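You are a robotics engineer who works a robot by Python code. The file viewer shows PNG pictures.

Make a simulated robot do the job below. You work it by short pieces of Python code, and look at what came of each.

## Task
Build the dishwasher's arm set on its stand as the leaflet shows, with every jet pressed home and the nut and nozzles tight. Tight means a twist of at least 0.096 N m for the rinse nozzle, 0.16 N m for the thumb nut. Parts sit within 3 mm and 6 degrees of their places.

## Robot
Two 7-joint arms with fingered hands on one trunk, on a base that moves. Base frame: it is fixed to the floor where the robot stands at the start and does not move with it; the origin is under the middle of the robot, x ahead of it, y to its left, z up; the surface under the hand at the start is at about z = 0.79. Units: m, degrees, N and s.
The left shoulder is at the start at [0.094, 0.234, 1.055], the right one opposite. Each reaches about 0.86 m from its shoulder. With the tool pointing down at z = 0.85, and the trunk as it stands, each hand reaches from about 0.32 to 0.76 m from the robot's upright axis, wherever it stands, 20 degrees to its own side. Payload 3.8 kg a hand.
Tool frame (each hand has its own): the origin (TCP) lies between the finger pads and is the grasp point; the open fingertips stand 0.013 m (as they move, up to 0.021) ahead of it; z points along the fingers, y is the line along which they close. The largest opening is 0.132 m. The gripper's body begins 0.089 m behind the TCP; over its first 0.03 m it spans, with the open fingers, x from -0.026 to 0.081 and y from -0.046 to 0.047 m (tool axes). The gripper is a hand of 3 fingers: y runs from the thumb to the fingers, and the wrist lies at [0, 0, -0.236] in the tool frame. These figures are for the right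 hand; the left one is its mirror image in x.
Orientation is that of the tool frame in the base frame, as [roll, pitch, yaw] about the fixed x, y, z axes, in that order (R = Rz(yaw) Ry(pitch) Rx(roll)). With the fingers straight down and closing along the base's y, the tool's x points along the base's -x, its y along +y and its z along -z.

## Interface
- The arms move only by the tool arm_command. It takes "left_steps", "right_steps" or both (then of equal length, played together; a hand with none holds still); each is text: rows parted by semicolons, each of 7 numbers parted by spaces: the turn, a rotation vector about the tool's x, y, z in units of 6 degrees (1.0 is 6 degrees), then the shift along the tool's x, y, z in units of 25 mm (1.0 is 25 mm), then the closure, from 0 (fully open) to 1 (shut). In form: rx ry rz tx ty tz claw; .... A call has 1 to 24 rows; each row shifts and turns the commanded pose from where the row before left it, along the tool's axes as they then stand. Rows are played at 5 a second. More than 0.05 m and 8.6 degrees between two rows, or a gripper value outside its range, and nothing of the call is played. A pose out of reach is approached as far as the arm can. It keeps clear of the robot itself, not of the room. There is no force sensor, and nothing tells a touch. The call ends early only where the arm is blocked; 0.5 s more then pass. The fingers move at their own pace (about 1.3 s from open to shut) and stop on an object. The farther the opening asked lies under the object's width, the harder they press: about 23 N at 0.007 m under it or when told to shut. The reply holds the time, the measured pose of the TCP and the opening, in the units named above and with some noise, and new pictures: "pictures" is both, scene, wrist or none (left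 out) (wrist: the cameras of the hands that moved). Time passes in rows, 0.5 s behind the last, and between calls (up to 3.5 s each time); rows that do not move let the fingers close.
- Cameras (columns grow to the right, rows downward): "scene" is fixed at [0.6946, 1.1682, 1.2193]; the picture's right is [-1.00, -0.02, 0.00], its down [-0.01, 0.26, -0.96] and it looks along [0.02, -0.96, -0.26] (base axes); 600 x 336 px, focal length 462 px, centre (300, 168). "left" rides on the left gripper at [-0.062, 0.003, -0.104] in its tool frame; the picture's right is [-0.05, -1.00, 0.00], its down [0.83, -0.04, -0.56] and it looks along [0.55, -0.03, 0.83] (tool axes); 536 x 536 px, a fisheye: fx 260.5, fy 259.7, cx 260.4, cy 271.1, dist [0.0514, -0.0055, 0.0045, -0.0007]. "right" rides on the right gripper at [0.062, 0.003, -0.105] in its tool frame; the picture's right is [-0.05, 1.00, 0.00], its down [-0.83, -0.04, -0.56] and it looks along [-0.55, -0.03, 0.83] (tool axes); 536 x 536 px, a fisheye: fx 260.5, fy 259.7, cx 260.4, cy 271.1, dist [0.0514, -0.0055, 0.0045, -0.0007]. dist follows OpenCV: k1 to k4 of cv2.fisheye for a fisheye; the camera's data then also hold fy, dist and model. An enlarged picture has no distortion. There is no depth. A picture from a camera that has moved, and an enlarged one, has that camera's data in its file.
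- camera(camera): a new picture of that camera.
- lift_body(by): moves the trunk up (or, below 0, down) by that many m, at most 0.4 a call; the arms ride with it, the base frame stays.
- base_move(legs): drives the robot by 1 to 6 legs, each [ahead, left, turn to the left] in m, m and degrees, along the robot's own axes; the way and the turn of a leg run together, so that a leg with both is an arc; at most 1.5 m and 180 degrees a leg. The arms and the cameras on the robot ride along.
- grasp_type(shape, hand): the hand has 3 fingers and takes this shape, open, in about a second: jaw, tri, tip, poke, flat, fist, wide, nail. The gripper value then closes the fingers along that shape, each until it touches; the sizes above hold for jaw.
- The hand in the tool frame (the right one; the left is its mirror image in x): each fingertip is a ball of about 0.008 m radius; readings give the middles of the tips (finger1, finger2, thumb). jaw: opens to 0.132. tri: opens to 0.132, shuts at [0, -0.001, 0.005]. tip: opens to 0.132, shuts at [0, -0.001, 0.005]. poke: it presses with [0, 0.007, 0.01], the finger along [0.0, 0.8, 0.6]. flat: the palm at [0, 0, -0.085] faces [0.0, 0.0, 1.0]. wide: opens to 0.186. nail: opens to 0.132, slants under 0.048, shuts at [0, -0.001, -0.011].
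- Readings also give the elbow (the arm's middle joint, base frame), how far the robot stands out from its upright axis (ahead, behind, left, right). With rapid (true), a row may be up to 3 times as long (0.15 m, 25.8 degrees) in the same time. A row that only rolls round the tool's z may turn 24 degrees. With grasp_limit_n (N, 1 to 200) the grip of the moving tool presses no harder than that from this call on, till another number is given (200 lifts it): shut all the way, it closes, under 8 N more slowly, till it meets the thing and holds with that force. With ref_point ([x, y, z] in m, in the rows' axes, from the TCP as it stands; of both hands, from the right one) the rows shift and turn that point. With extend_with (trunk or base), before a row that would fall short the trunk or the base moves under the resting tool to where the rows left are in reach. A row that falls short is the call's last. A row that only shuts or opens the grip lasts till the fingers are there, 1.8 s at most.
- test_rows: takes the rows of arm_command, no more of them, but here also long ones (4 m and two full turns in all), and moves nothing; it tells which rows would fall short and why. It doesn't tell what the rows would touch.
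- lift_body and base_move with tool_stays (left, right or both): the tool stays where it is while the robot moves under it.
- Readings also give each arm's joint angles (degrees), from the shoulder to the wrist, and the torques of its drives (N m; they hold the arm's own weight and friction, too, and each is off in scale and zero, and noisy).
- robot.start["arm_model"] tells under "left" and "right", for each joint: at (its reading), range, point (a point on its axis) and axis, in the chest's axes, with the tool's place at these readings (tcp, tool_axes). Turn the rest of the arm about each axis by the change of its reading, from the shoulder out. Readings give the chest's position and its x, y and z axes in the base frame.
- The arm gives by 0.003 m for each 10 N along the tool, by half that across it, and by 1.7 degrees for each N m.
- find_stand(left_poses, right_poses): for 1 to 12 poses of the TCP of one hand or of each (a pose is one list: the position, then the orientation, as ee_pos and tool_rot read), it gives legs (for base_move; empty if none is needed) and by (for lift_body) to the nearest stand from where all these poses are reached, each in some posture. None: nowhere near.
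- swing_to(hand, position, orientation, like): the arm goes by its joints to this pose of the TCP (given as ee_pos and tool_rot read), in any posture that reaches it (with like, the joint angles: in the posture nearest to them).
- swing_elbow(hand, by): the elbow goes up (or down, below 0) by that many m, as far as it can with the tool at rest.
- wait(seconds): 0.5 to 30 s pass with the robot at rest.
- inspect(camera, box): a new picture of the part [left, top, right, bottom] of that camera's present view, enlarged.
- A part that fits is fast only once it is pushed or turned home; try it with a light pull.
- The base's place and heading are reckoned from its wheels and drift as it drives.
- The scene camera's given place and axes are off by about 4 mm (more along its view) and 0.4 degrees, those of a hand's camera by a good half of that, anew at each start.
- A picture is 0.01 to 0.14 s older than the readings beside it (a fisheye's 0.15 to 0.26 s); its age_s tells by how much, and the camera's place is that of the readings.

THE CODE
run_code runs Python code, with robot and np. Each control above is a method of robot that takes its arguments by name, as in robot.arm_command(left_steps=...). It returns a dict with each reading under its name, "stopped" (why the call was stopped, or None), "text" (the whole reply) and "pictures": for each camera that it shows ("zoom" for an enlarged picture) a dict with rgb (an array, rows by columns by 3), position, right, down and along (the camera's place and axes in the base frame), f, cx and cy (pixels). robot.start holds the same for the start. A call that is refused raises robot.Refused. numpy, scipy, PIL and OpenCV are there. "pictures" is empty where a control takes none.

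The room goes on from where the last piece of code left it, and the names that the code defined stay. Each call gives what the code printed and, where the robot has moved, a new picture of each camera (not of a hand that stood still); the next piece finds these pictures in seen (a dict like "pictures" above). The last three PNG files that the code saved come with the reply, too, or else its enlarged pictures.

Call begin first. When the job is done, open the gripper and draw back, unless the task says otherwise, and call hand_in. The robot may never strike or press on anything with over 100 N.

Request:
begin()

```text
The code runs in /workdir/runs/start0.
time_s: 0.0
left_ee_pos: [0.5376, 0.2165, 1.0019]
left_tool_rot: [180.0, 0.0, 180.0]
left_opening: 0.1317
left_shape: jaw
left_fingertips: [[-0.012, 0.074, 0.0053], [0.0121, 0.0743, 0.005], [-0.0001, -0.0752, 0.0043]]
left_joint angles: [117.3, 66.9, -55.5, 90.0, -79.7, 112.3, -36.6]
left_joint torques: [12.42, 1.93, 5.27, -1.0, -0.14, -0.13, -0.04]
left_elbow: [0.3501, 0.4182, 1.1181]
right_ee_pos: [0.391, -0.1996, 1.1302]
right_tool_rot: [-180.0, 0.0, -180.0]
right_opening: 0.1318
right_shape: jaw
right_fingertips: [[0.012, 0.0738, 0.0052], [-0.0119, 0.0739, 0.0049], [-0.0002, -0.0749, 0.0044]]
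right_joint angles: [11.9, 146.7, 50.3, 95.0, -36.0, 98.9, 137.1]
right_joint torques: [7.68, 3.85, 4.12, -4.22, 0.03, -0.1, 0.0]
right_elbow: [0.1815, -0.4003, 1.299]
trunk travel left (down, up): [-0.35, 0.132]
robot x, y, heading: [0.0016, 0.0005, 0.0]
stands out: [0.625, 0.28, 0.493, 0.48]
chest position: [0.0461, 0.0, 1.0493]
chest axes: [[0.874, 0.0, -0.4859], [0.0, 1.0, 0.0], [0.4859, 0.0, 0.874]]
at 0 s; pictures: scene, right, left
```

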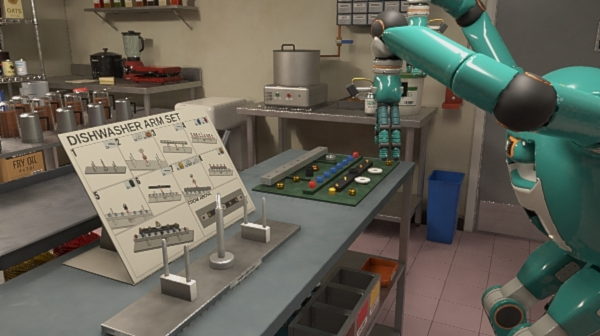

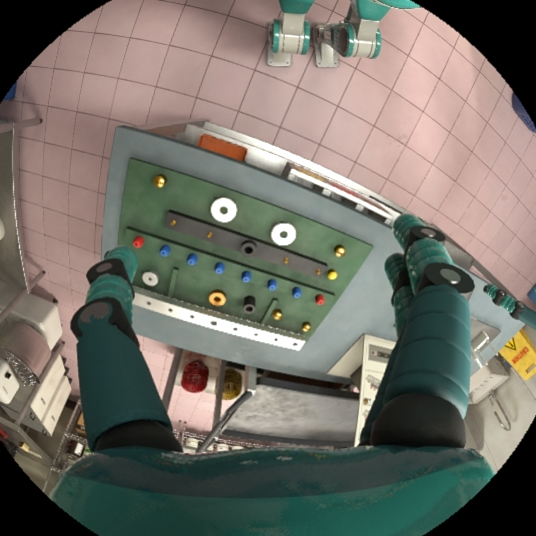

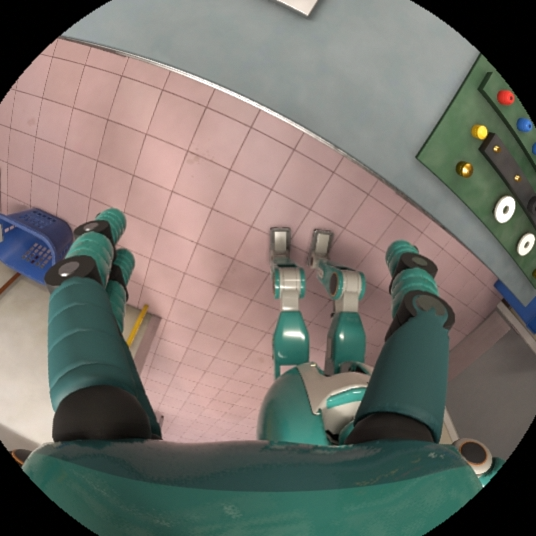

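```python
import numpy as np, cv2, time
from PIL import Image
print(robot.start.keys())
print(robot.start['arm_model'])
for k,v in robot.start['pictures'].items():
    print(k,{a:b for a,b in v.items() if a!='rgb'})
r=robot.inspect(camera='scene',box=[50,100,270,290])
print(r['text'])
print(r['pictures']['zoom']['rgb'].shape)
```

```text
dict_keys(['stopped', 'text', 'time_s', 'left_ee_pos', 'left_tool_rot', 'left_opening', 'left_shape', 'left_fingertips', 'left_joint angles', 'left_joint torques', 'left_elbow', 'right_ee_pos', 'right_tool_rot', 'right_opening', 'right_shape', 'right_fingertips', 'right_joint angles', 'right_joint torques', 'right_elbow', 'trunk travel left (down, up)', 'robot x, y, heading', 'stands out', 'chest position', 'chest axes', 'pictures', 'arm_model'])
{'left': {'at': [117.33, 66.91, -55.47, 89.95, -79.69, 112.28, -36.64], 'range': [[-66.0, 170.0], [-23.0, 147.0], [-147.0, 147.0], [2.0, 144.0], [-164.0, 164.0], [-115.0, 115.0], [-172.0, 172.0]], 'point': [[0.02, 0.1739, 0.0], [0.0381, 0.2341, 0.0284], [0.0937, 0.2961, 0.0777], [0.2321, 0.4188, 0.2103], [0.2775, 0.3671, 0.2824], [0.338, 0.2169, 0.4038], [0.3647, 0.2169, 0.3557]], 'axis': [[0.0, -0.9553, -0.2955], [-0.4591, -0.2625, 0.8487], [-0.5744, -0.6411, -0.509], [0.7624, -0.1925, -0.6178], [-0.2986, 0.7424, -0.5998], [0.7013, 0.5969, 0.3897], [-0.4858, 0.0001, 0.8741]], 'slides': [False, False, False, False, False, False, False], 'tcp': [0.4528, 0.2169, 0.1972], 'tool_axes': [[-0.8741, -0.0001, -0.4858], [-0.0001, 1.0, -0.0002], [0.4858, -0.0001, -0.8741]]}, 'right': {'at': [11.91, 146.67, 50.3, 95.02, -36.0, 98.9, 137.11], 'range': [[-66.0, 170.0], [-23.0, 147.0], [-147.0, 147.0], [2.0, 144.0], [-164.0, 164.0], [-115.0, 115.0], [-172.0, 172.0]], 'point': [[0.02, -0.1739, 0.0], [0.0242,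 -0.2428, 0.0004], [0.0115, -0.2963, 0.08], [-0.0032, -0.4012, 0.2815], [0.0429, -0.3468, 0.3511], [0.1466, -0.2003, 0.4447], [0.1733, -0.2003, 0.3966]], 'axis': [[0.0, -0.9553, 0.2955], [-0.9785, -0.061, -0.1972], [-0.1313, -0.5535, 0.8225], [-0.8546, 0.4837, 0.1891], [0.512, 0.7239, 0.4624], [-0.6403, 0.6805, -0.3562], [0.4864, 0.0003, -0.8737]], 'slides': [False, False, False, False, False, False, False], 'tcp': [0.2615, -0.2002, 0.2382], 'tool_axes': [[-0.8737, -0.0001, -0.4864], [-0.0002, 1.0, 0.0002], [0.4864, 0.0003, -0.8737]]}}
scene {'position': array([0.6946, 1.1682, 1.2193]), 'right': array([-0.9998, -0.0222,  0.    ]), 'down': array([-0.0059,  0.2646, -0.9643]), 'along': array([ 0.0214, -0.9641, -0.2646]), 'f': 461.6, 'cx': 300.0, 'cy': 168.0, 'age_s': 0.135}
right {'position': array([ 0.3285, -0.195 ,  1.2331]), 'right': array([ 5.100e-02,  9.987e-01, -4.000e-04]), 'down': array([ 0.8306, -0.0421,  0.5554]), 'along': array([ 0.5546, -0.0286, -0.8316]), 'f': 260.5, 'cx': 260.4, 'cy': 271.1, 'fy': 259.7, 'dist': array([ 0.0514, -0.0055,  0.0045, -0.0007]), 'model': 'fisheye', 'age_s': 0.217}
left {'position': array([0.6007, 0.2206, 1.1063]), 'right': array([ 5.270e-02, -9.986e-01, -6.000e-04]), 'down': array([-0.8304, -0.0441,  0.5554]), 'along': array([-0.5546, -0.0288, -0.8316]), 'f': 260.5, 'cx': 260.4, 'cy': 271.1, 'fy': 259.7, 'dist': array([ 0.0514, -0.0055,  0.0045, -0.0007]), 'model': 'fisheye', 'age_s': 0.16}
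1.77 times; it has an f, cx and cy of its own
(336, 600, 3)
at 0 s; pictures: 002_zoom.png
```

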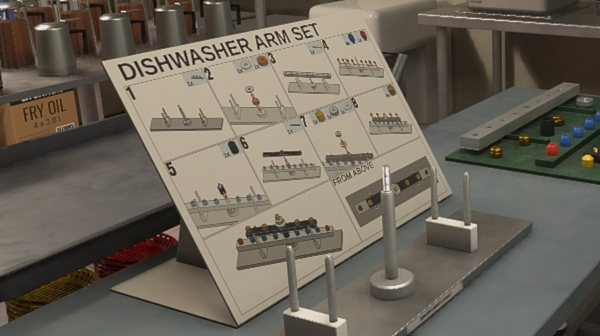

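```python
def Z(cam,box,name=None):
    r=robot.inspect(camera=cam,box=[int(round(b)) for b in box])
    p=r['pictures']['zoom']
    if name: Image.fromarray(p['rgb']).save(name)
    return p
ps=[Z('scene',b) for b in ([65,135,165,191],[145,115,245,171],[85,180,185,236],[155,160,255,216],[110,215,210,271],[170,185,270,241])]
im=np.vstack([np.hstack([ps[i]['rgb'],ps[i+1]['rgb']]) for i in (0,2,4)])
Image.fromarray(im).save('a.png')
```

```text
at 0 s; pictures: a.png
```

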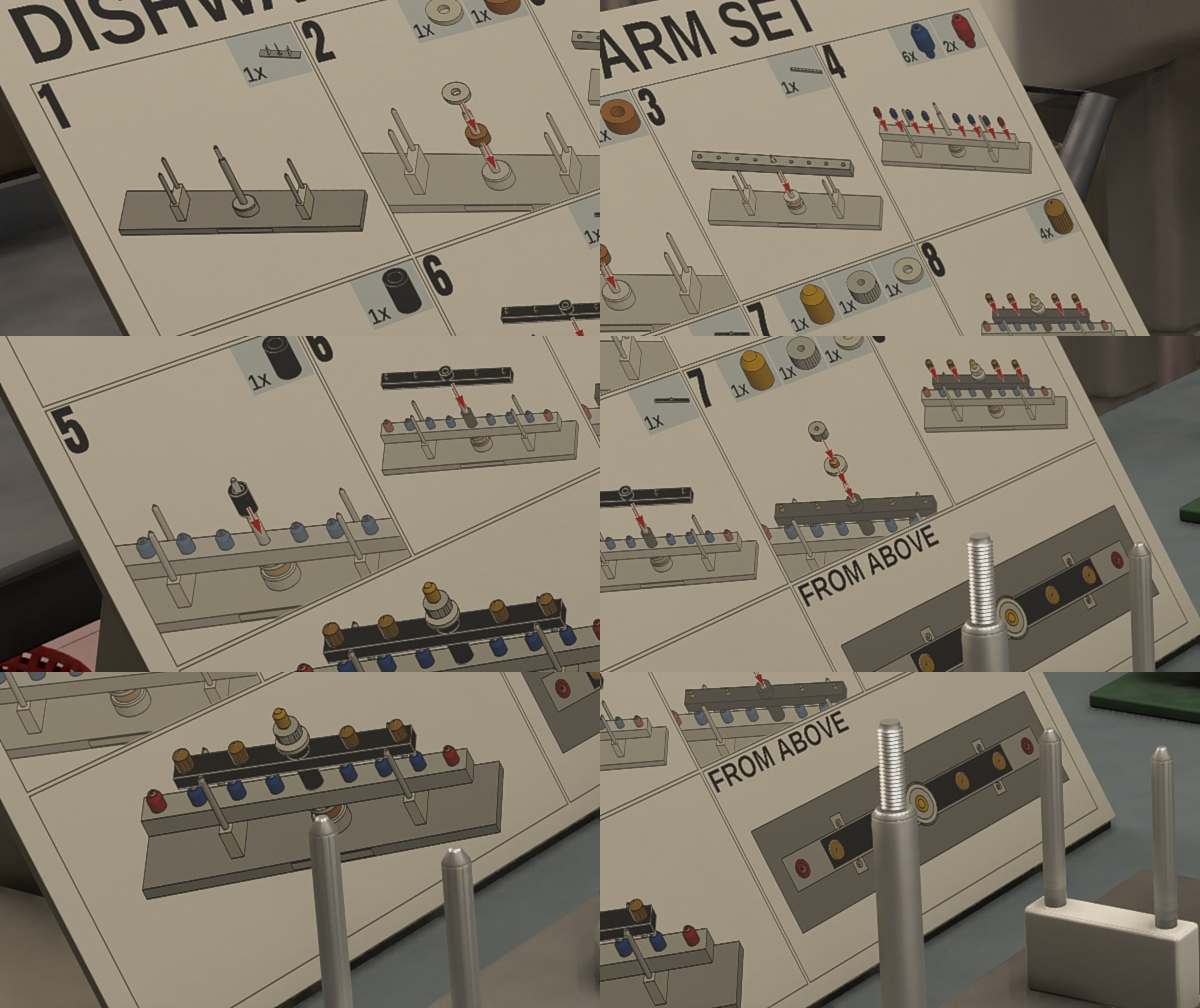

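```python
p1=Z('scene',[250,135,400,219]); p2=Z('scene',[95,180,305,336])
p3=Z('right',[110,150,250,290]);p4=Z('right',[230,200,370,340]);p5=Z('right',[110,220,250,360])
Image.fromarray(np.hstack([p1['rgb'],p2['rgb']])).save('a.png')
Image.fromarray(np.hstack([p3['rgb'],p4['rgb'],p5['rgb']])).save('b.png')
for p in (p3,p4): print({a:b for a,b in p.items() if a!='rgb'})
```

```text
{'position': array([ 0.3285, -0.195 ,  1.2331]), 'right': array([ 5.100e-02,  9.987e-01, -4.000e-04]), 'down': array([ 0.8306, -0.0421,  0.5554]), 'along': array([ 0.5546, -0.0286, -0.8316]), 'f': 828.3, 'cx': 568.8, 'cy': 464.3, 'age_s': 0.217}
{'position': array([ 0.3285, -0.195 ,  1.2331]), 'right': array([ 5.100e-02,  9.987e-01, -4.000e-04]), 'down': array([ 0.8306, -0.0421,  0.5554]), 'along': array([ 0.5546, -0.0286, -0.8316]), 'f': 923.0, 'cx': 113.6, 'cy': 272.2, 'age_s': 0.217}
at 0 s; pictures: a.png, b.png
```

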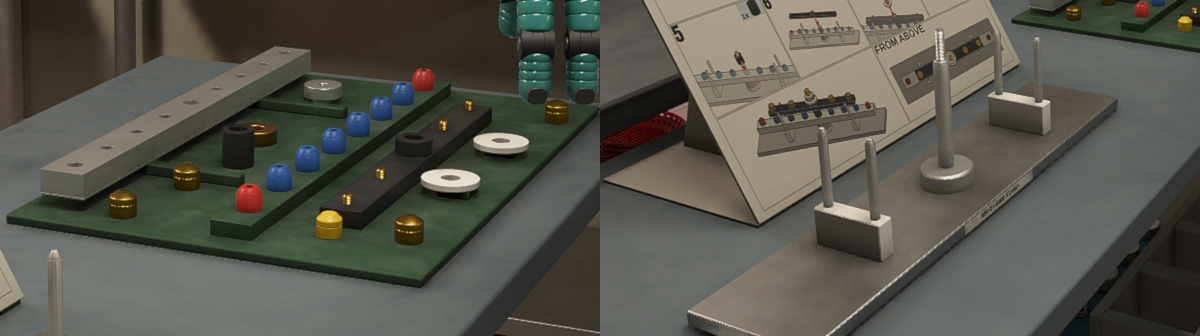

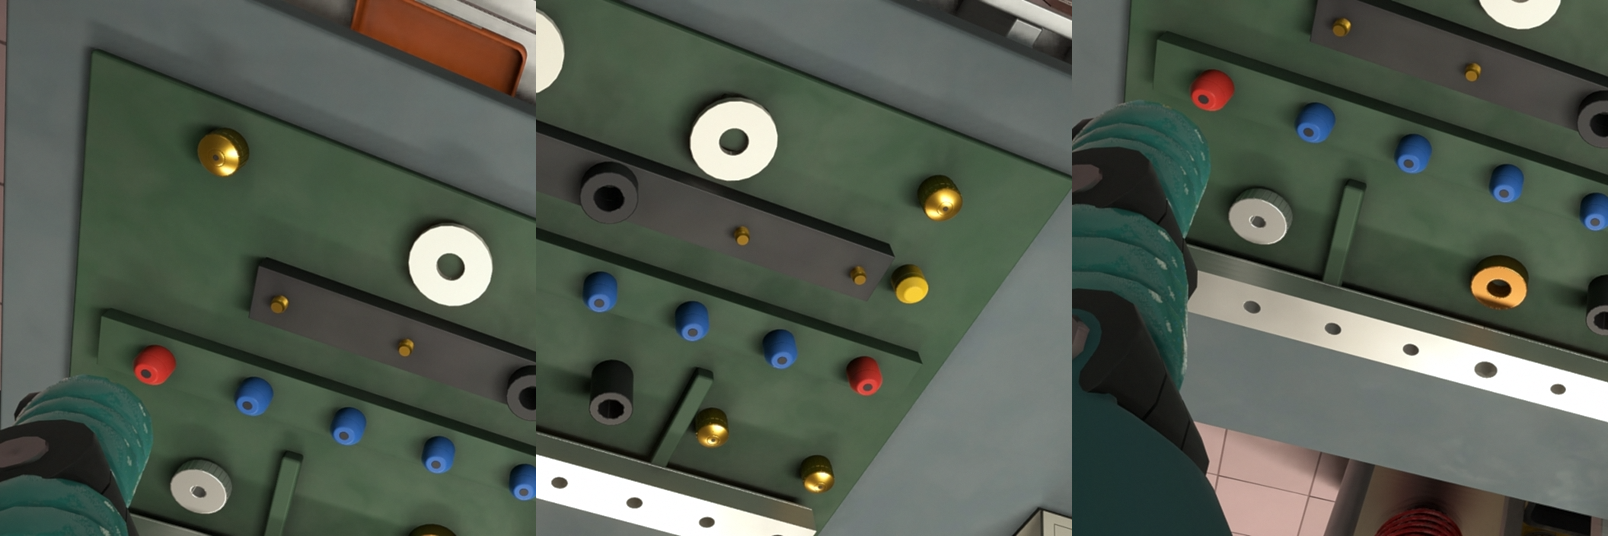

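```python
src = r'''
import numpy as np, cv2, time
from PIL import Image, ImageDraw
from scipy.spatial.transform import Rotation as Rot
np.set_printoptions(precision=4,suppress=True,linewidth=160)
def camR(p):
    R=np.array([p['right'],p['down'],p['along']]).T
    U,_,Vt=np.linalg.svd(R); return U@Vt
def rayc(p,u,v):
    if p.get('model')=='fisheye':
        x=(u-p['cx'])/p['f']; y=(v-p['cy'])/p['fy']; td=np.hypot(x,y); k=p['dist']; t=td
        for _ in range(20):
            f=t*(1+k[0]*t**2+k[1]*t**4+k[2]*t**6+k[3]*t**8)-td
            t-=f/(1+3*k[0]*t**2+5*k[1]*t**4+7*k[2]*t**6+9*k[3]*t**8)
        s=np.sin(t)/max(td,1e-12); d=np.array([x*s,y*s,np.cos(t)])
    else:
        d=np.array([(u-p['cx'])/p['f'],(v-p['cy'])/p.get('fy',p['f']),1.]); d/=np.linalg.norm(d)
    return d
def ray(p,u,v): return np.array(p['position'],float),camR(p)@rayc(p,u,v)
def projc(p,c):
    c=np.asarray(c,float)
    if p.get('model')=='fisheye':
        r=np.hypot(c[...,0],c[...,1]); t=np.arctan2(r,c[...,2]); k=p['dist']
        td=t*(1+k[0]*t**2+k[1]*t**4+k[2]*t**6+k[3]*t**8); s=td/np.maximum(r,1e-12)
        return np.stack([p['cx']+p['f']*c[...,0]*s,p['cy']+p['fy']*c[...,1]*s],-1)
    return np.stack([p['cx']+p['f']*c[...,0]/c[...,2],p['cy']+p.get('fy',p['f'])*c[...,1]/c[...,2]],-1)
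def proj(p,P): return projc(p,(np.asarray(P,float)-p['position'])@camR(p))
def onz(p,u,v,z):
    o,d=ray(p,u,v); return o+d*(z-o[2])/d[2]
def tri(rays):
    A=np.zeros((3,3));b=np.zeros(3)
    for o,d in rays:
        M=np.eye(3)-np.outer(d,d);A+=M;b+=M@o
    P=np.linalg.solve(A,b)
    return P,[float(np.linalg.norm(np.cross(P-o,d))) for o,d in rays]
def RPY(a): return Rot.from_euler('xyz',a,degrees=True).as_matrix()
def toRPY(R): return Rot.from_matrix(R).as_euler('xyz',degrees=True)
'''
exec(src); open('/workdir/lib1.py','w').write(src)
S0=robot.start['pictures']
sc,rc,lc=S0['scene'],S0['right'],S0['left']
# correspondences
print('yellow',tri([ray(p1,329,216),ray(p4,911-536,288)]))
print('red near',tri([ray(p1,249,186),ray(p4,867-536,386)]))
print('red far',tri([ray(p1,423,69),ray(p3,152,371)]))
print('mat corner',tri([ray(p1,423,283),ray(p4,1071-536,178)]))
print('washer',tri([ray(p1,450,179),ray(p4,734-536,141)]))
for n,(u,v) in dict(a=(115,127),b=(200,124),c=(395,218)).items(): print(n,onz(rc,u,v,0.79))
for n,(u,v) in dict(a=(62,37),b=(420,205),c=(310,15)).items(): print(n,onz(lc,u,v,0.79))
for n,(u,v) in dict(tc=(415,162),tn=(270,330),s1=(101,327),s2=(300,228),s3=(223,262),l1=(135,283),l2=(255,213),l3=(65,262)).items(): print(n,onz(sc,u,v,0.79))
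```

```text
yellow (array([ 0.6282, -0.067 ,  0.8173]), [0.003967713498763128, 0.003967713498763253])
red near (array([ 0.6848, -0.0893,  0.832 ]), [0.00365891292401353, 0.003658912924013412])
red far (array([ 0.5275, -0.4314,  0.8364]), [0.005358892199385119, 0.005358892199385428])
mat corner (array([0.5712, 0.0156, 0.7995]), [0.0018339647931009042, 0.0018339647931010057])
washer (array([ 0.5335, -0.1642,  0.8167]), [0.0030091006338262816, 0.0030091006338263163])
a [ 0.3131 -0.4446  0.79  ]
b [ 0.3338 -0.2928  0.79  ]
c [0.5125 0.0584 0.79  ]
a [0.7241 0.472  0.79  ]
b [ 0.513  -0.0075  0.79  ]
c [0.7234 0.174  0.79  ]
tc [ 0.307  -0.4888  0.79  ]
tn [0.7546 0.549  0.79  ]
s1 [1.0186 0.5471 0.79  ]
s2 [0.7173 0.1448 0.79  ]
s3 [0.8687 0.324  0.79  ]
l1 [1.0154 0.4112 0.79  ]
l2 [0.8362 0.0476 0.79  ]
l3 [1.1874 0.3311 0.79  ]
at 0 s; pictures: none, as the robot has not moved
```

```python
src2 = r'''
class G: pass
g=G(); g.last=robot.start; g.claw={'left':0.,'right':0.}
def upd(r):
    if 'left_ee_pos' in r: g.last=r
    return r
def pose(h,r=None):
    r=r or g.last
    return np.array(r[h+'_ee_pos'],float),RPY(r[h+'_tool_rot'])
def fmt(rows): return '; '.join(' '.join('%.5f'%x for x in r) for r in rows)
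def Rz(a): return Rot.from_euler('z',a,degrees=True).as_matrix()
def Rx(a): return Rot.from_euler('x',a,degrees=True).as_matrix()
def Ry(a): return Rot.from_euler('y',a,degrees=True).as_matrix()
def Rdown(yaw): return Rz(yaw)@np.diag([-1.,1,-1])
def mkrows(p0,R0,p1,R1,claw,step=0.03,astep=7.5,nmin=1):
    rv=Rot.from_matrix(R0.T@R1).as_rotvec(); d=p1-p0
    n=int(max(nmin,np.ceil(np.linalg.norm(d)/step-1e-9),np.ceil(np.degrees(np.linalg.norm(rv))/astep-1e-9)))
    rows=[];R=R0.copy();dR=Rot.from_rotvec(rv/n).as_matrix()
    for i in range(n):
        rows.append(list(np.degrees(rv/n)/6)+list(R.T@d/n/0.025)+[claw]); R=R@dR
    return rows
def play(h,rows,**kw):
    for i in range(0,len(rows),24):
        r=upd(robot.arm_command(**{h+'_steps':fmt(rows[i:i+24])},**kw)); g.claw[h]=rows[min(i+23,len(rows)-1)][6]
        if r['stopped']:
            print('STOPPED',r['stopped']); break
    return r
def st(h,r=None):
    r=r or g.last
    print(h,r[h+'_ee_pos'],r[h+'_tool_rot'],'open',r[h+'_opening'],'q',r[h+'_joint angles'],'tau',r[h+'_joint torques'])
'''
exec(src2); open('/workdir/lib2.py','w').write(src2)
p,R=pose('left')
rows=mkrows(p,R,p+[-0.08,0,0.11],Rdown(-30),0)
print(robot.test_rows(left_steps=fmt(rows))['text'])
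r=play('left',rows); print(r['text']); print('expected',p+[-0.08,0,0.11])
U=np.array([np.cos(np.radians(-24)),np.sin(np.radians(-24)),0]);W=np.array([-U[1],U[0],0])
def P(u,w,z,yaw=0): return list(np.round(U*u+W*w+[0,0,z],3))+list(np.round(toRPY(Rdown(yaw-24)),1))
for name,ps in dict(all=[P(.66,-.19,.84),P(.78,0,.84),P(.64,.68,1.0),P(.64,.87,.88)],some=[P(.66,-.19,.84),P(.78,0,.84),P(.64,.68,1.0)]).items():
    ps=[[float(x) for x in q] for q in ps]
    print(name,robot.find_stand(right_poses=ps)['text'])
    print(name,'L',robot.find_stand(left_poses=ps)['text'])
```

```text
every row is in reach
left fingertips at the last pose, as now bent (base frame): [[0.506, 0.275, 1.106], [0.485, 0.287, 1.106], [0.421, 0.152, 1.107]]
time_s: 1.5
left_ee_pos: [0.4574, 0.2172, 1.1118]
left_tool_rot: [-180.0, -0.1, 150.1]
left_opening: 0.1317
left_shape: jaw
left_fingertips: [[-0.012, 0.074, 0.0053], [0.0121, 0.0743, 0.005], [-0.0001, -0.0752, 0.0043]]
left_joint angles: [146.6, 75.7, -77.0, 94.7, -58.9, 112.5, -62.2]
left_joint torques: [9.34, -0.59, 4.46, -3.36, -0.08, -0.09, 0.02]
left_elbow: [0.293, 0.4285, 1.2212]
right_ee_pos: [0.3911, -0.1995, 1.1302]
right_tool_rot: [-180.0, 0.0, -180.0]
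right_opening: 0.1318
right_shape: jaw
right_fingertips: [[0.012, 0.0738, 0.0052], [-0.0119, 0.0739, 0.0049], [-0.0002, -0.0749, 0.0044]]
right_joint angles: [12.0, 146.7, 50.3, 94.9, -36.0, 99.1, 137.1]
right_joint torques: [7.57, 3.83, 4.04, -4.02, 0.03, -0.14, 0.0]
right_elbow: [0.1812, -0.399, 1.296]
left joints allow a turn about the tool's z of: [110.0, -240.0]
trunk travel left (down, up): [-0.35, 0.132]
robot x, y, heading: [0.0016, 0.0005, 0.0]
stands out: [0.541, 0.28, 0.498, 0.48]
chest position: [0.0469, -0.0008, 1.0484]
chest axes: [[0.8734, 0.0, -0.4871], [0.0, 1.0, 0.0], [0.4871, 0.0, 0.8734]]
expected [0.4576 0.2165 1.1119]
all legs: None
by: None
all L legs: None
by: None
some legs: [[0.225, 0.15, 0.0], [0.0, 0.0, 60.0]]
by: 0.1
some L legs: [[0.225, 0.075, 0.0], [0.0, 0.0, -60.0]]
by: 0.0
at 2 s; pictures: scene, left
```

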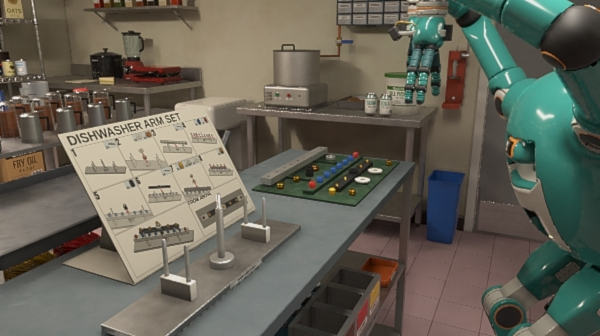

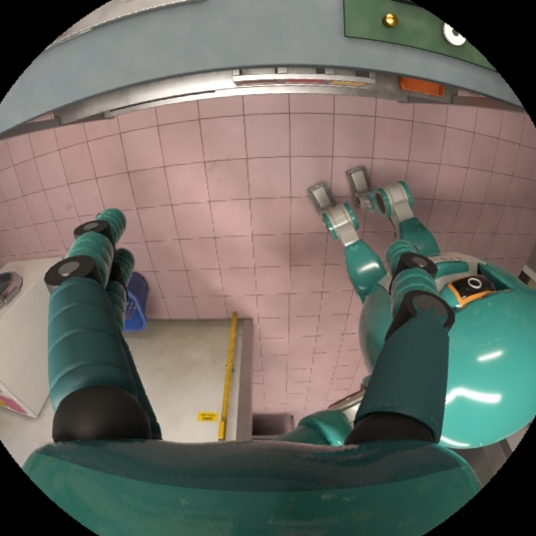

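```python
r=upd(robot.lift_body(by=0.10)); print(r['text'])
for uv in [(280,62),(327,62)]: print('toe',onz(rc,*uv,0.02))
r=upd(robot.base_move(legs=[[0,0,-24],[0.0,0.68,0]])); print(r['text'])
```

```text
time_s: 3.3
left_ee_pos: [0.4603, 0.2174, 1.2093]
left_tool_rot: [-179.9, -0.1, 150.0]
left_opening: 0.1317
left_shape: jaw
left_fingertips: [[-0.012, 0.074, 0.0053], [0.0121, 0.0743, 0.005], [-0.0001, -0.0752, 0.0043]]
left_joint angles: [120.8, 67.3, -64.6, 87.2, -66.4, 115.2, -65.7]
left_joint torques: [11.46, 0.8, 4.83, -2.14, -0.01, -0.12, 0.04]
left_elbow: [0.284, 0.4169, 1.3057]
right_ee_pos: [0.3937, -0.2017, 1.2274]
right_tool_rot: [-179.9, -0.4, -179.9]
right_opening: 0.1318
right_shape: jaw
right_fingertips: [[0.012, 0.0738, 0.0052], [-0.0119, 0.0739, 0.0049], [-0.0002, -0.0749, 0.0044]]
right_joint angles: [-26.1, 146.9, 75.7, 88.0, -46.5, 103.1, 139.1]
right_joint torques: [10.05, 0.79, 5.28, -3.43, 0.14, 0.01, 0.05]
right_elbow: [0.1901, -0.4018, 1.382]
trunk travel left (down, up): [-0.45, 0.032]
robot x, y, heading: [0.0016, 0.0005, 0.0]
stands out: [0.543, 0.28, 0.487, 0.479]
chest position: [0.0084, 0.0009, 1.1554]
chest axes: [[0.966, -0.0001, -0.2587], [0.0, 1.0, -0.0002], [0.2587, 0.0002, 0.966]]
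toe [ 0.0949 -0.102   0.02  ]
toe [0.091  0.0975 0.02  ]
time_s: 10.8
left_ee_pos: [0.7914, 0.631, 1.212]
left_tool_rot: [180.0, 0.2, 125.2]
left_opening: 0.1317
left_shape: jaw
left_fingertips: [[-0.012, 0.074, 0.0053], [0.0121, 0.0743, 0.005], [-0.0001, -0.0752, 0.0043]]
left_joint angles: [121.0, 67.4, -64.5, 87.3, -66.4, 115.2, -65.6]
left_joint torques: [11.27, 0.63, 4.83, -2.2, -0.07, -0.19, -0.03]
left_elbow: [0.7139, 0.8853, 1.312]
right_ee_pos: [0.5558, 0.2801, 1.2305]
right_tool_rot: [-179.9, 0.0, 155.3]
right_opening: 0.1318
right_shape: jaw
right_fingertips: [[0.012, 0.0738, 0.0052], [-0.0119, 0.0739, 0.0049], [-0.0002, -0.0749, 0.0044]]
right_joint angles: [-25.8, 146.9, 75.7, 88.1, -46.5, 103.1, 139.1]
right_joint torques: [9.81, 1.11, 5.08, -3.53, 0.05, -0.11, 0.0]
right_elbow: [0.2865, 0.1811, 1.3817]
trunk travel left (down, up): [-0.451, 0.031]
robot x, y, heading: [0.2827, 0.6236, -24.7]
stands out: [0.541, 0.28, 0.487, 0.479]
chest position: [0.2907, 0.6237, 1.1552]
chest axes: [[0.8774, -0.4045, -0.2579], [0.4185, 0.9082, -0.0004], [0.2344, -0.1076, 0.9662]]
at 11 s; pictures: scene, right, left
```

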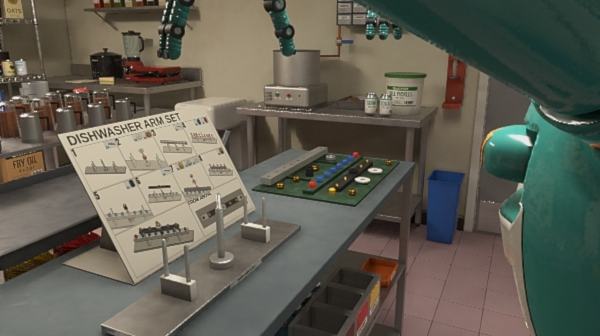

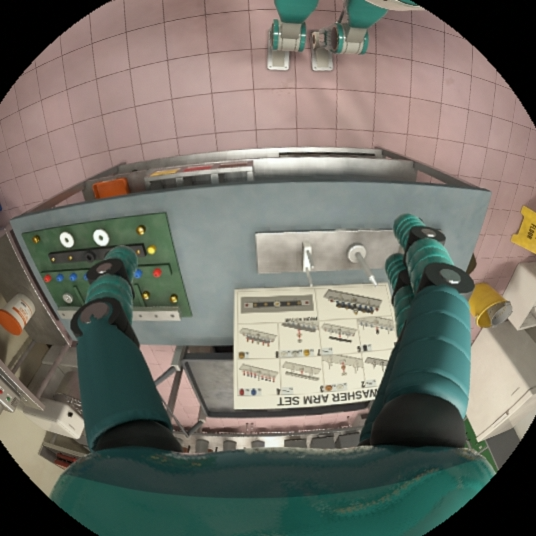

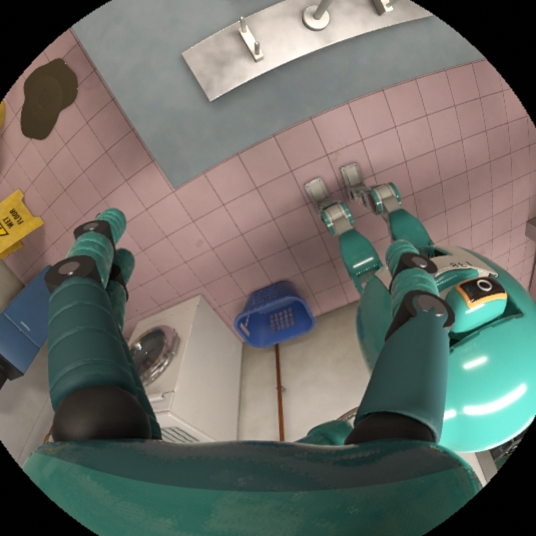

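```python
src3=r'''
def goto(h,p1,R1=None,claw=None,step=0.03,astep=7.5,nmin=1,test=True,**kw):
    p0,R0=pose(h)
    if R1 is None: R1=R0
    if claw is None: claw=g.claw[h]
    rows=mkrows(p0,R0,np.array(p1,float),R1,claw,step,astep,nmin)
    if test and len(rows)<=24:
        t=robot.test_rows(**{h+'_steps':fmt(rows)})['text']
        if not t.startswith('every row is in reach'):
            raise RuntimeError('REACH '+t)
    return play(h,rows,**kw)
def snap(cam):
    r=robot.camera(camera=cam); return r['pictures'][cam]
def Zm(cam,box):
    r=robot.inspect(camera=cam,box=[int(round(b)) for b in box]); return r['pictures']['zoom']
def Zat(cam,full,Pw,half):
    u,v=proj(full,Pw); H,Wd=full['rgb'].shape[:2]
    hx=half*Wd/H
    u=np.clip(u,hx,Wd-hx);v=np.clip(v,half,H-half)
    return Zm(cam,[u-hx,v-half,u+hx,v+half])
def save(ims,name='a.png',cols=3):
    ims=[i['rgb'] if isinstance(i,dict) else i for i in ims]
    H=max(i.shape[0] for i in ims);Wd=max(i.shape[1] for i in ims);cols=min(cols,len(ims));rows=(len(ims)+cols-1)//cols
    out=np.zeros((H*rows,Wd*cols,3),np.uint8)
    for k,i in enumerate(ims):
        out[(k//cols)*H:(k//cols)*H+i.shape[0],(k%cols)*Wd:(k%cols)*Wd+i.shape[1]]=i
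    Image.fromarray(out).save(name)
'''
exec(src3); open('/workdir/lib3.py','w').write(src3)
def T(u,w,z): return U*u+W*w+np.array([0,0,z])
r=goto('right',T(0.60,0.58,1.10),Rdown(-24)); st('right')
f=snap('right'); save([f['rgb'][::-1,::-1]])
```

```text
Traceback (most recent call last):
  File "code7", line 32, in <module>
    r=goto('right',T(0.60,0.58,1.10),Rdown(-24)); st('right')
RuntimeError: REACH right hand would fall short: row 1, 2, 3, 4, 5, 6, 7, 8, 9 (row 1: joint 2 at its end (1 is at the shoulder); short by 0.021 m and 0.0 degrees; another posture of the arm reaches the last pose; with extend_with the robot looks for a place from which the rows are in reach)
right fingertips at the last pose, as now bent (base frame): [[0.802, 0.358, 1.095], [0.824, 0.348, 1.095], [0.753, 0.217, 1.096]]
at 11 s; pictures: scene
```

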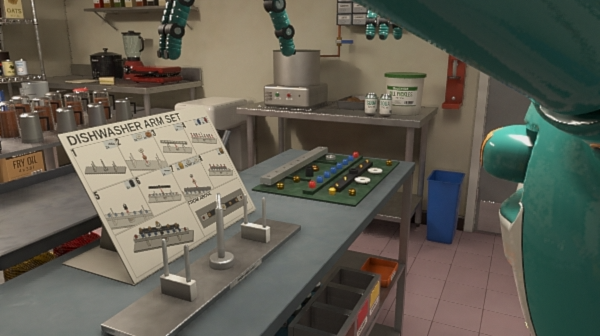

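```python
src4=r'''
from scipy.optimize import least_squares
AM=robot.start['arm_model']
def chest(r=None):
    r=r or g.last
    return np.array(r['chest position'],float),np.array(r['chest axes'],float).T
def fkc(h,q):
    m=AM[h];R=np.eye(3);t=np.zeros(3);pts=[]
    for i in range(7):
        a=np.array(m['axis'][i]);a/=np.linalg.norm(a);p=np.array(m['point'][i])
        pts.append(R@p+t)
        Ri=Rot.from_rotvec(a*np.radians(q[i]-m['at'][i])).as_matrix()
        t=t+R@(p-Ri@p);R=R@Ri
    return R@np.array(m['tcp'])+t,R@np.array(m['tool_axes']).T,np.array(pts)
def fk(h,q,ch=None):
    cp,cR=ch or chest(); p,R,pts=fkc(h,q)
    return cp+cR@p,cR@R,cp+pts@cR.T
def ik(h,p,R,q0,ch=None,wm=0.002):
    rg=np.array(AM[h]['range']);mid=rg.mean(1);hw=(rg[:,1]-rg[:,0])/2
    def f(q):
        pp,RR,_=fk(h,q,ch)
        return np.r_[(pp-p)*10,Rot.from_matrix(RR.T@R).as_rotvec()*3,wm*10*((q-mid)/hw)**3]
    s=least_squares(f,np.clip(q0,rg[:,0]+.1,rg[:,1]-.1),bounds=(rg[:,0],rg[:,1]))
    return s.x,np.linalg.norm(s.fun[:6]),np.min(np.minimum(s.x-rg[:,0],rg[:,1]-s.x))
'''
exec(src4); open('/workdir/lib4.py','w').write(src4)
for h in ('left','right'):
    p,R,pts=fk(h,g.last[h+'_joint angles']); print(p,toRPY(R),g.last[h+'_ee_pos'],pts[3],g.last[h+'_elbow'])
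rng=np.random.default_rng(0)
rg=np.array(AM['right']['range'])
for tgt in [T(0.60,0.58,1.10),T(0.55,0.45,0.85)]:
    sols=[]
    for k in range(14):
        q,e,m=ik('right',tgt,Rdown(-24),rng.uniform(rg[:,0],rg[:,1]))
        if e<0.01 and not any(np.abs(q-s).max()<8 for s in sols):
            sols.append(q); print(np.round(q),round(e,4),round(m),fk('right',q)[2][3])
    print()
```

```text
[0.7906 0.6325 1.2106] [-179.9737    0.0802  125.2358] [0.7914, 0.631, 1.212] [0.7142 0.887  1.3092] [0.7139, 0.8853, 1.312]
[0.5549 0.2817 1.2296] [-179.8323   -0.0047  155.4525] [0.5558, 0.2801, 1.2305] [0.2868 0.1829 1.3793] [0.2865, 0.1811, 1.3817]
[ 128.   38. -100.   51.  -58.   92.  126.] 0.0001 23 [0.4888 0.2473 1.3087]
[ 133.   -9.  115.   51. -100. -102. -104.] 0.0002 13 [0.5392 0.443  1.267 ]
[123.  38. -88.  51. 112. -97. -51.] 0.0001 18 [0.4927 0.2375 1.2883]

[ 115.  -16.  123.   83.  -90.  -76. -134.] 0.0002 7 [0.552  0.4454 1.1576]
[ 91.  58. -83.  83.  92. -76. -46.] 0.0 39 [0.4041 0.1161 1.1585]
[ 96.  58. -91.  83. -83.  71. 134.] 0.0001 38 [0.4092 0.1196 1.1784]
[117. -15. 126.  83.  88.  74.  46.] 0.0002 8 [0.5526 0.4431 1.166 ]
at 11 s; pictures: none, as the robot has not moved
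```

```python
tgt=T(0.50,0.46,1.18)
q,e,m=ik('right',tgt,Rdown(-24),[110,50,-88,60,100,-90,-48]); print(q,e,m)
try:
    r=upd(robot.swing_to(hand='right',position=[float(x) for x in tgt],orientation=[float(x) for x in toRPY(Rdown(-24))],like=[float(x) for x in q])); print(r['text'])
except robot.Refused as ex: print('refused',ex)
```

```text
[ 132.5399   66.5576  -90.9879   81.5932  119.0268 -101.541   -47.2168] 0.0001386402990559854 13.459000637686188
time_s: 17.9
left_ee_pos: [0.7902, 0.6303, 1.212]
left_tool_rot: [180.0, 0.2, 125.2]
left_opening: 0.1317
left_shape: jaw
left_fingertips: [[-0.012, 0.074, 0.0053], [0.0121, 0.0743, 0.005], [-0.0001, -0.0752, 0.0043]]
left_joint angles: [122.4, 67.7, -64.9, 87.3, -66.0, 115.4, -65.5]
left_joint torques: [10.94, 0.29, 4.51, -2.53, -0.08, -0.14, -0.02]
left_elbow: [0.715, 0.8839, 1.3099]
right_ee_pos: [0.6437, 0.2154, 1.18]
right_tool_rot: [179.9, 0.1, 155.8]
right_opening: 0.1318
right_shape: jaw
right_fingertips: [[0.012, 0.0738, 0.0052], [-0.0119, 0.0739, 0.0049], [-0.0002, -0.0749, 0.0044]]
right_joint angles: [135.8, 66.7, -94.5, 81.9, 120.7, -100.4, -47.5]
right_joint torques: [13.41, 1.25, 6.19, -2.31, 0.0, -0.06, 0.04]
right_elbow: [0.3609, 0.1494, 1.3477]
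trunk travel left (down, up): [-0.451, 0.031]
robot x, y, heading: [0.2826, 0.6235, -24.7]
stands out: [0.55, 0.28, 0.486, 0.476]
chest position: [0.2917, 0.6204, 1.1539]
chest axes: [[0.8748, -0.4031, -0.2688], [0.4185, 0.9082, 0.0001], [0.2441, -0.1125, 0.9632]]
at 18 s; pictures: scene, right
```

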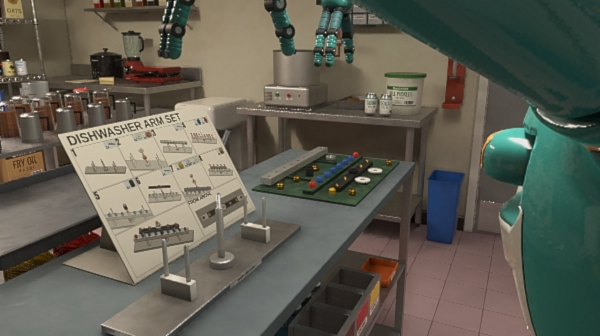

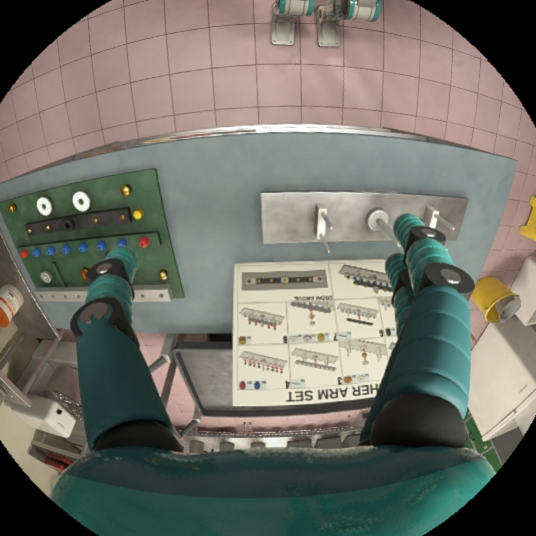

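```python
r=goto('right',T(0.60,0.56,1.07),Rdown(-24)); st('right')
f=snap('right'); save([f['rgb'][::-1,::-1]])
```

```text
right [0.7789, 0.2679, 1.0695] [-179.9, -0.1, 155.9] open 0.1318 q [120.4, 40.2, -93.6, 55.5, 114.7, -91.2, -52.0] tau [18.18, 5.04, 5.04, -2.11, -0.04, -0.03, 0.03]
at 20 s; pictures: scene, right, a.png
```

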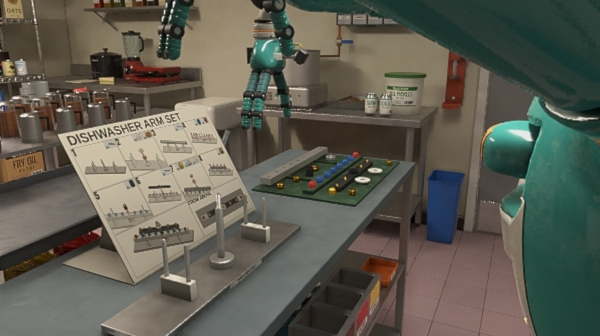

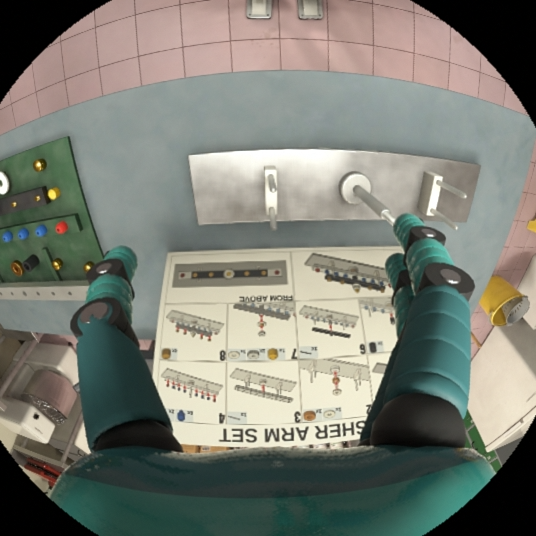

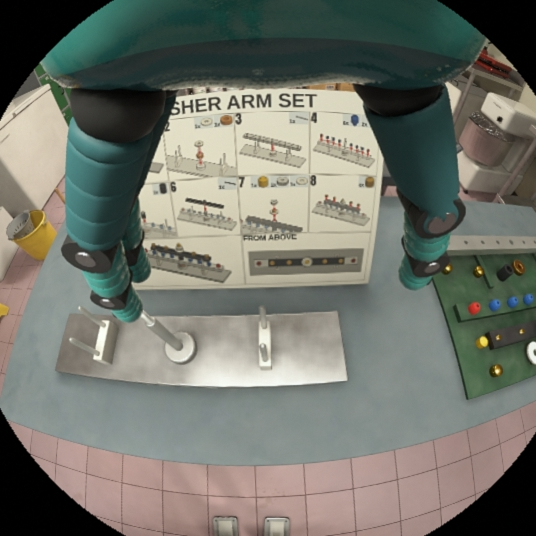

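```python
bs=[[295,350,375,430],[222,350,302,430],[152,352,232,432],[222,290,302,370],[155,293,235,373],[305,235,395,325]]
ims=[Zm('right',b)['rgb'][::-1,::-1] for b in bs]
save(ims)
ims=[Zm('right',b)['rgb'][::-1,::-1] for b in ([168,220,294,346],[295,290,375,370])]
save(ims,'b.png')
```

```text
at 20 s; pictures: a.png, b.png
```

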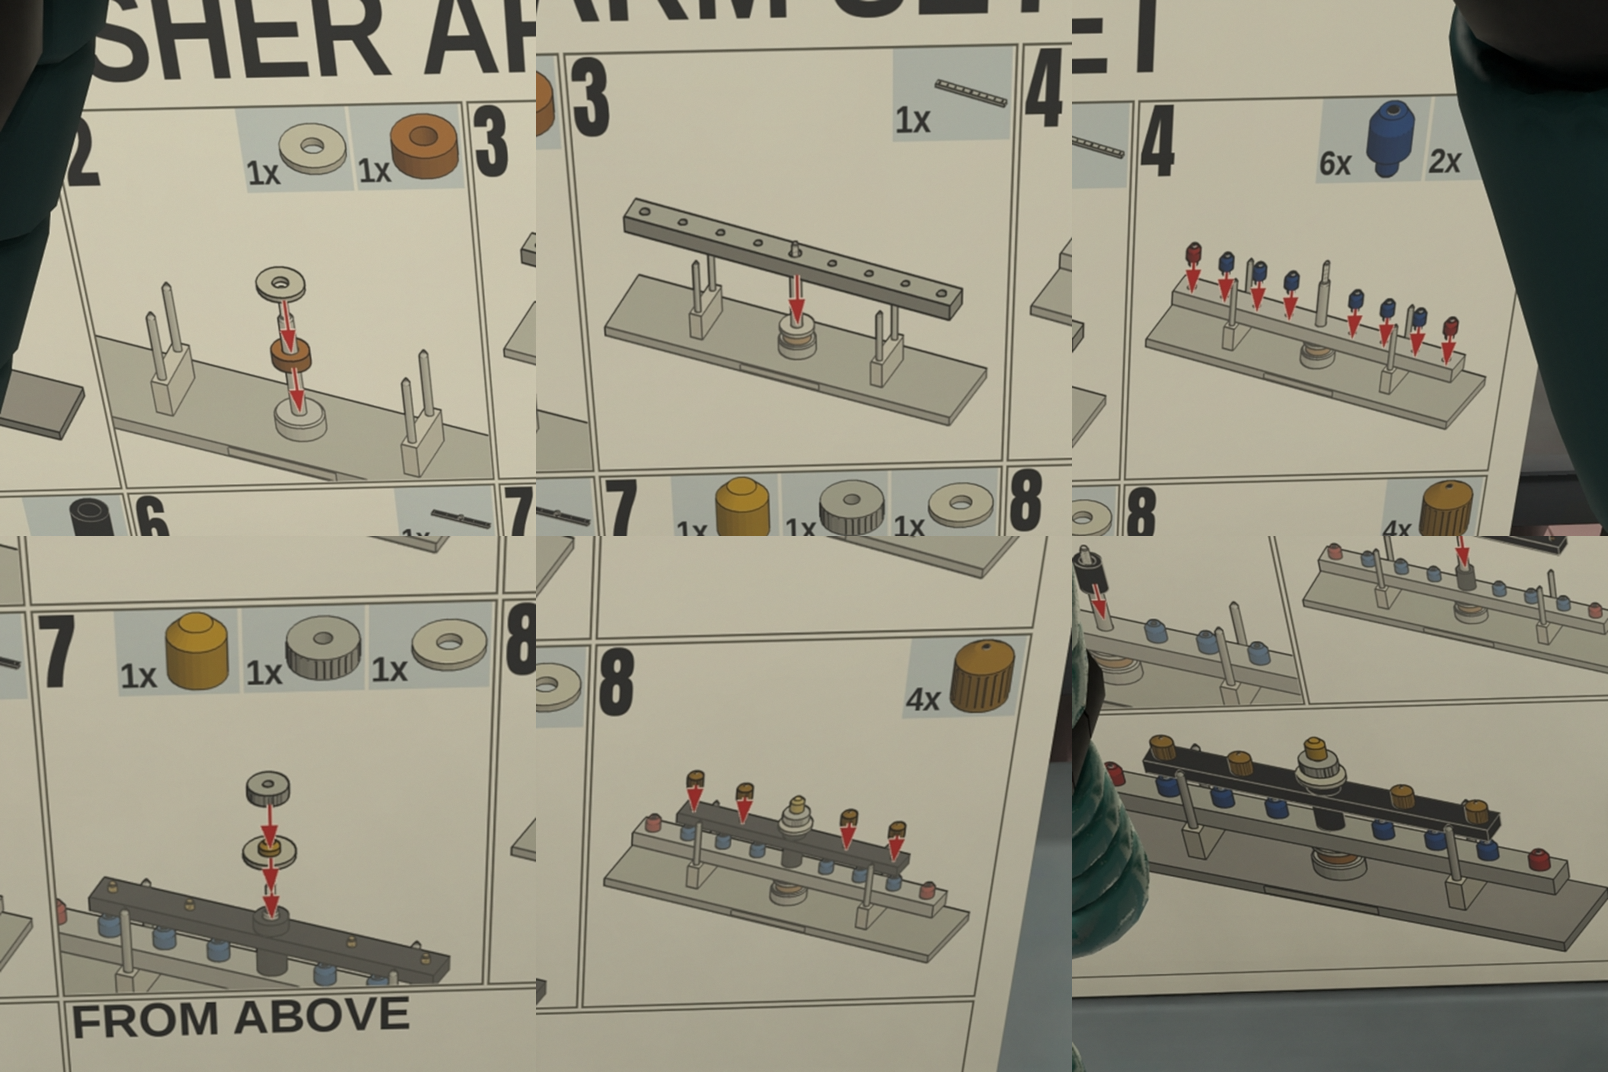

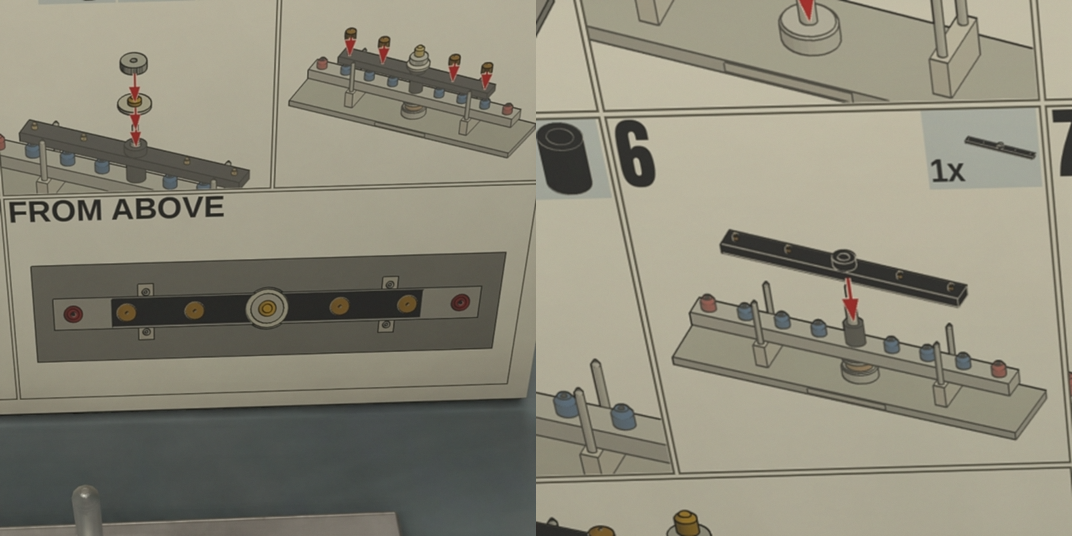

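```python
for i in range(3):
    r=robot.camera(camera='right'); p=r['pictures']['right']; print(p['position'],p['along'],p['right'],r.get('right_ee_pos'),r.get('right_tool_rot'),r.get('time_s'))
cal=[]
views=[(0.60,0.56,1.07,0,0,0),(0.60,0.60,1.05,35,0,0),(0.60,0.56,1.06,75,0,0),(0.55,0.50,1.06,30,-15,0),(0.52,0.58,1.02,0,-20,0),(0.58,0.64,1.06,-35,0,0),(0.60,0.60,1.06,-75,0,0),(0.58,0.50,1.04,-30,0,15),(0.60,0.46,1.00,0,10,0),(0.58,0.60,1.08,10,0,-15)]
for (u,w,z,yw,ty,tx) in views:
    R=Rz(-24+yw)@Ry(ty)@Rx(tx)@np.diag([-1.,1,-1])
    try: goto('right',T(u,w,z),R)
    except RuntimeError as e: print(str(e)[:200]); continue
    upd(robot.wait(seconds=0.6))
    f=snap('right'); zs=[Zm('right',b) for b in ([150,170,380,400],)]
    cal.append(dict(r=g.last,f=f,z=zs)); st('right')
save([cv2.resize(c['f']['rgb'],(320,320),interpolation=cv2.INTER_AREA) for c in cal],cols=5)
```

```text
[0.7226 0.2966 1.1738] [ 0.4921 -0.2517 -0.8333] [0.4557 0.8901 0.0002] None None None
[0.7226 0.2966 1.1738] [ 0.4921 -0.2517 -0.8333] [0.4557 0.8901 0.0002] None None None
[0.7226 0.2966 1.1738] [ 0.4921 -0.2517 -0.8333] [0.4557 0.8901 0.0002] None None None
right [0.7737, 0.267, 1.0703] [-180.0, 0.0, 156.4] open 0.1318 q [120.5, 41.3, -93.5, 57.5, 114.5, -90.9, -51.6] tau [17.98, 4.17, 5.25, -2.37, 0.05, -0.11, 0.0]
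right [0.7912, 0.3079, 1.0503] [-180.0, -0.2, -169.4] open 0.1318 q [118.5, 35.2, -90.3, 54.4, 111.8, -90.8, -82.7] tau [18.47, 5.56, 5.17, -1.88, 0.04, -0.12, 0.0]
right [0.7755, 0.265, 1.0598] [180.0, -0.1, -128.6] open 0.1318 q [116.8, 41.1, -86.8, 57.4, 108.7, -93.1, -125.6] tau [18.65, 4.34, 5.43, -1.82, 0.07, -0.1, 0.03]
right [0.7064, 0.2349, 1.0588] [179.7, 15.3, -174.1] open 0.1318 q [116.0, 67.8, -88.3, 95.9, 104.7, -73.3, -68.7] tau [14.45, 2.63, 6.98, -2.03, 0.0, 0.09, -0.02]
right [0.711, 0.3156, 1.0191] [-179.9, 20.2, 155.9] open 0.1318 q [120.1, 56.9, -94.0, 107.6, 89.5, -71.0, -13.6] tau [14.57, 3.75, 6.56, -2.09, -0.25, -0.02, -0.03]
right [0.7909, 0.3506, 1.0604] [-179.8, -0.3, 121.0] open 0.1318 q [121.0, 32.1, -90.6, 55.6, 113.8, -90.8, -8.3] tau [18.49, 5.8, 5.15, -1.83, 0.05, -0.06, -0.02]
right [0.7918, 0.3039, 1.061] [179.9, 0.1, 81.0] open 0.1318 q [121.4, 35.2, -94.9, 53.5, 116.0, -89.7, 25.5] tau [18.61, 4.97, 4.98, -2.24, 0.04, -0.08, -0.02]
right [0.7329, 0.221, 1.0389] [165.1, 0.0, 125.9] open 0.1318 q [112.3, 63.3, -88.2, 82.5, 112.6, -73.8, -19.8] tau [16.38, 3.15, 6.88, -1.82, 0.14, 0.09, 0.02]
right [0.7346, 0.1752, 1.0011] [-180.0, -10.0, 156.0] open 0.1318 q [109.0, 43.6, -89.7, 46.3, 111.0, -97.8, -65.9] tau [19.14, 5.4, 4.67, -1.24, 0.1, -0.23, 0.02]
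right [0.774, 0.3119, 1.0797] [-165.0, 0.1, 166.1] open 0.1318 q [123.6, 30.9, -92.7, 56.5, 104.8, -99.3, -52.5] tau [18.02, 5.06, 4.95, -2.73, -0.12, -0.31, 0.01]
at 40 s; pictures: scene, right, a.png
```

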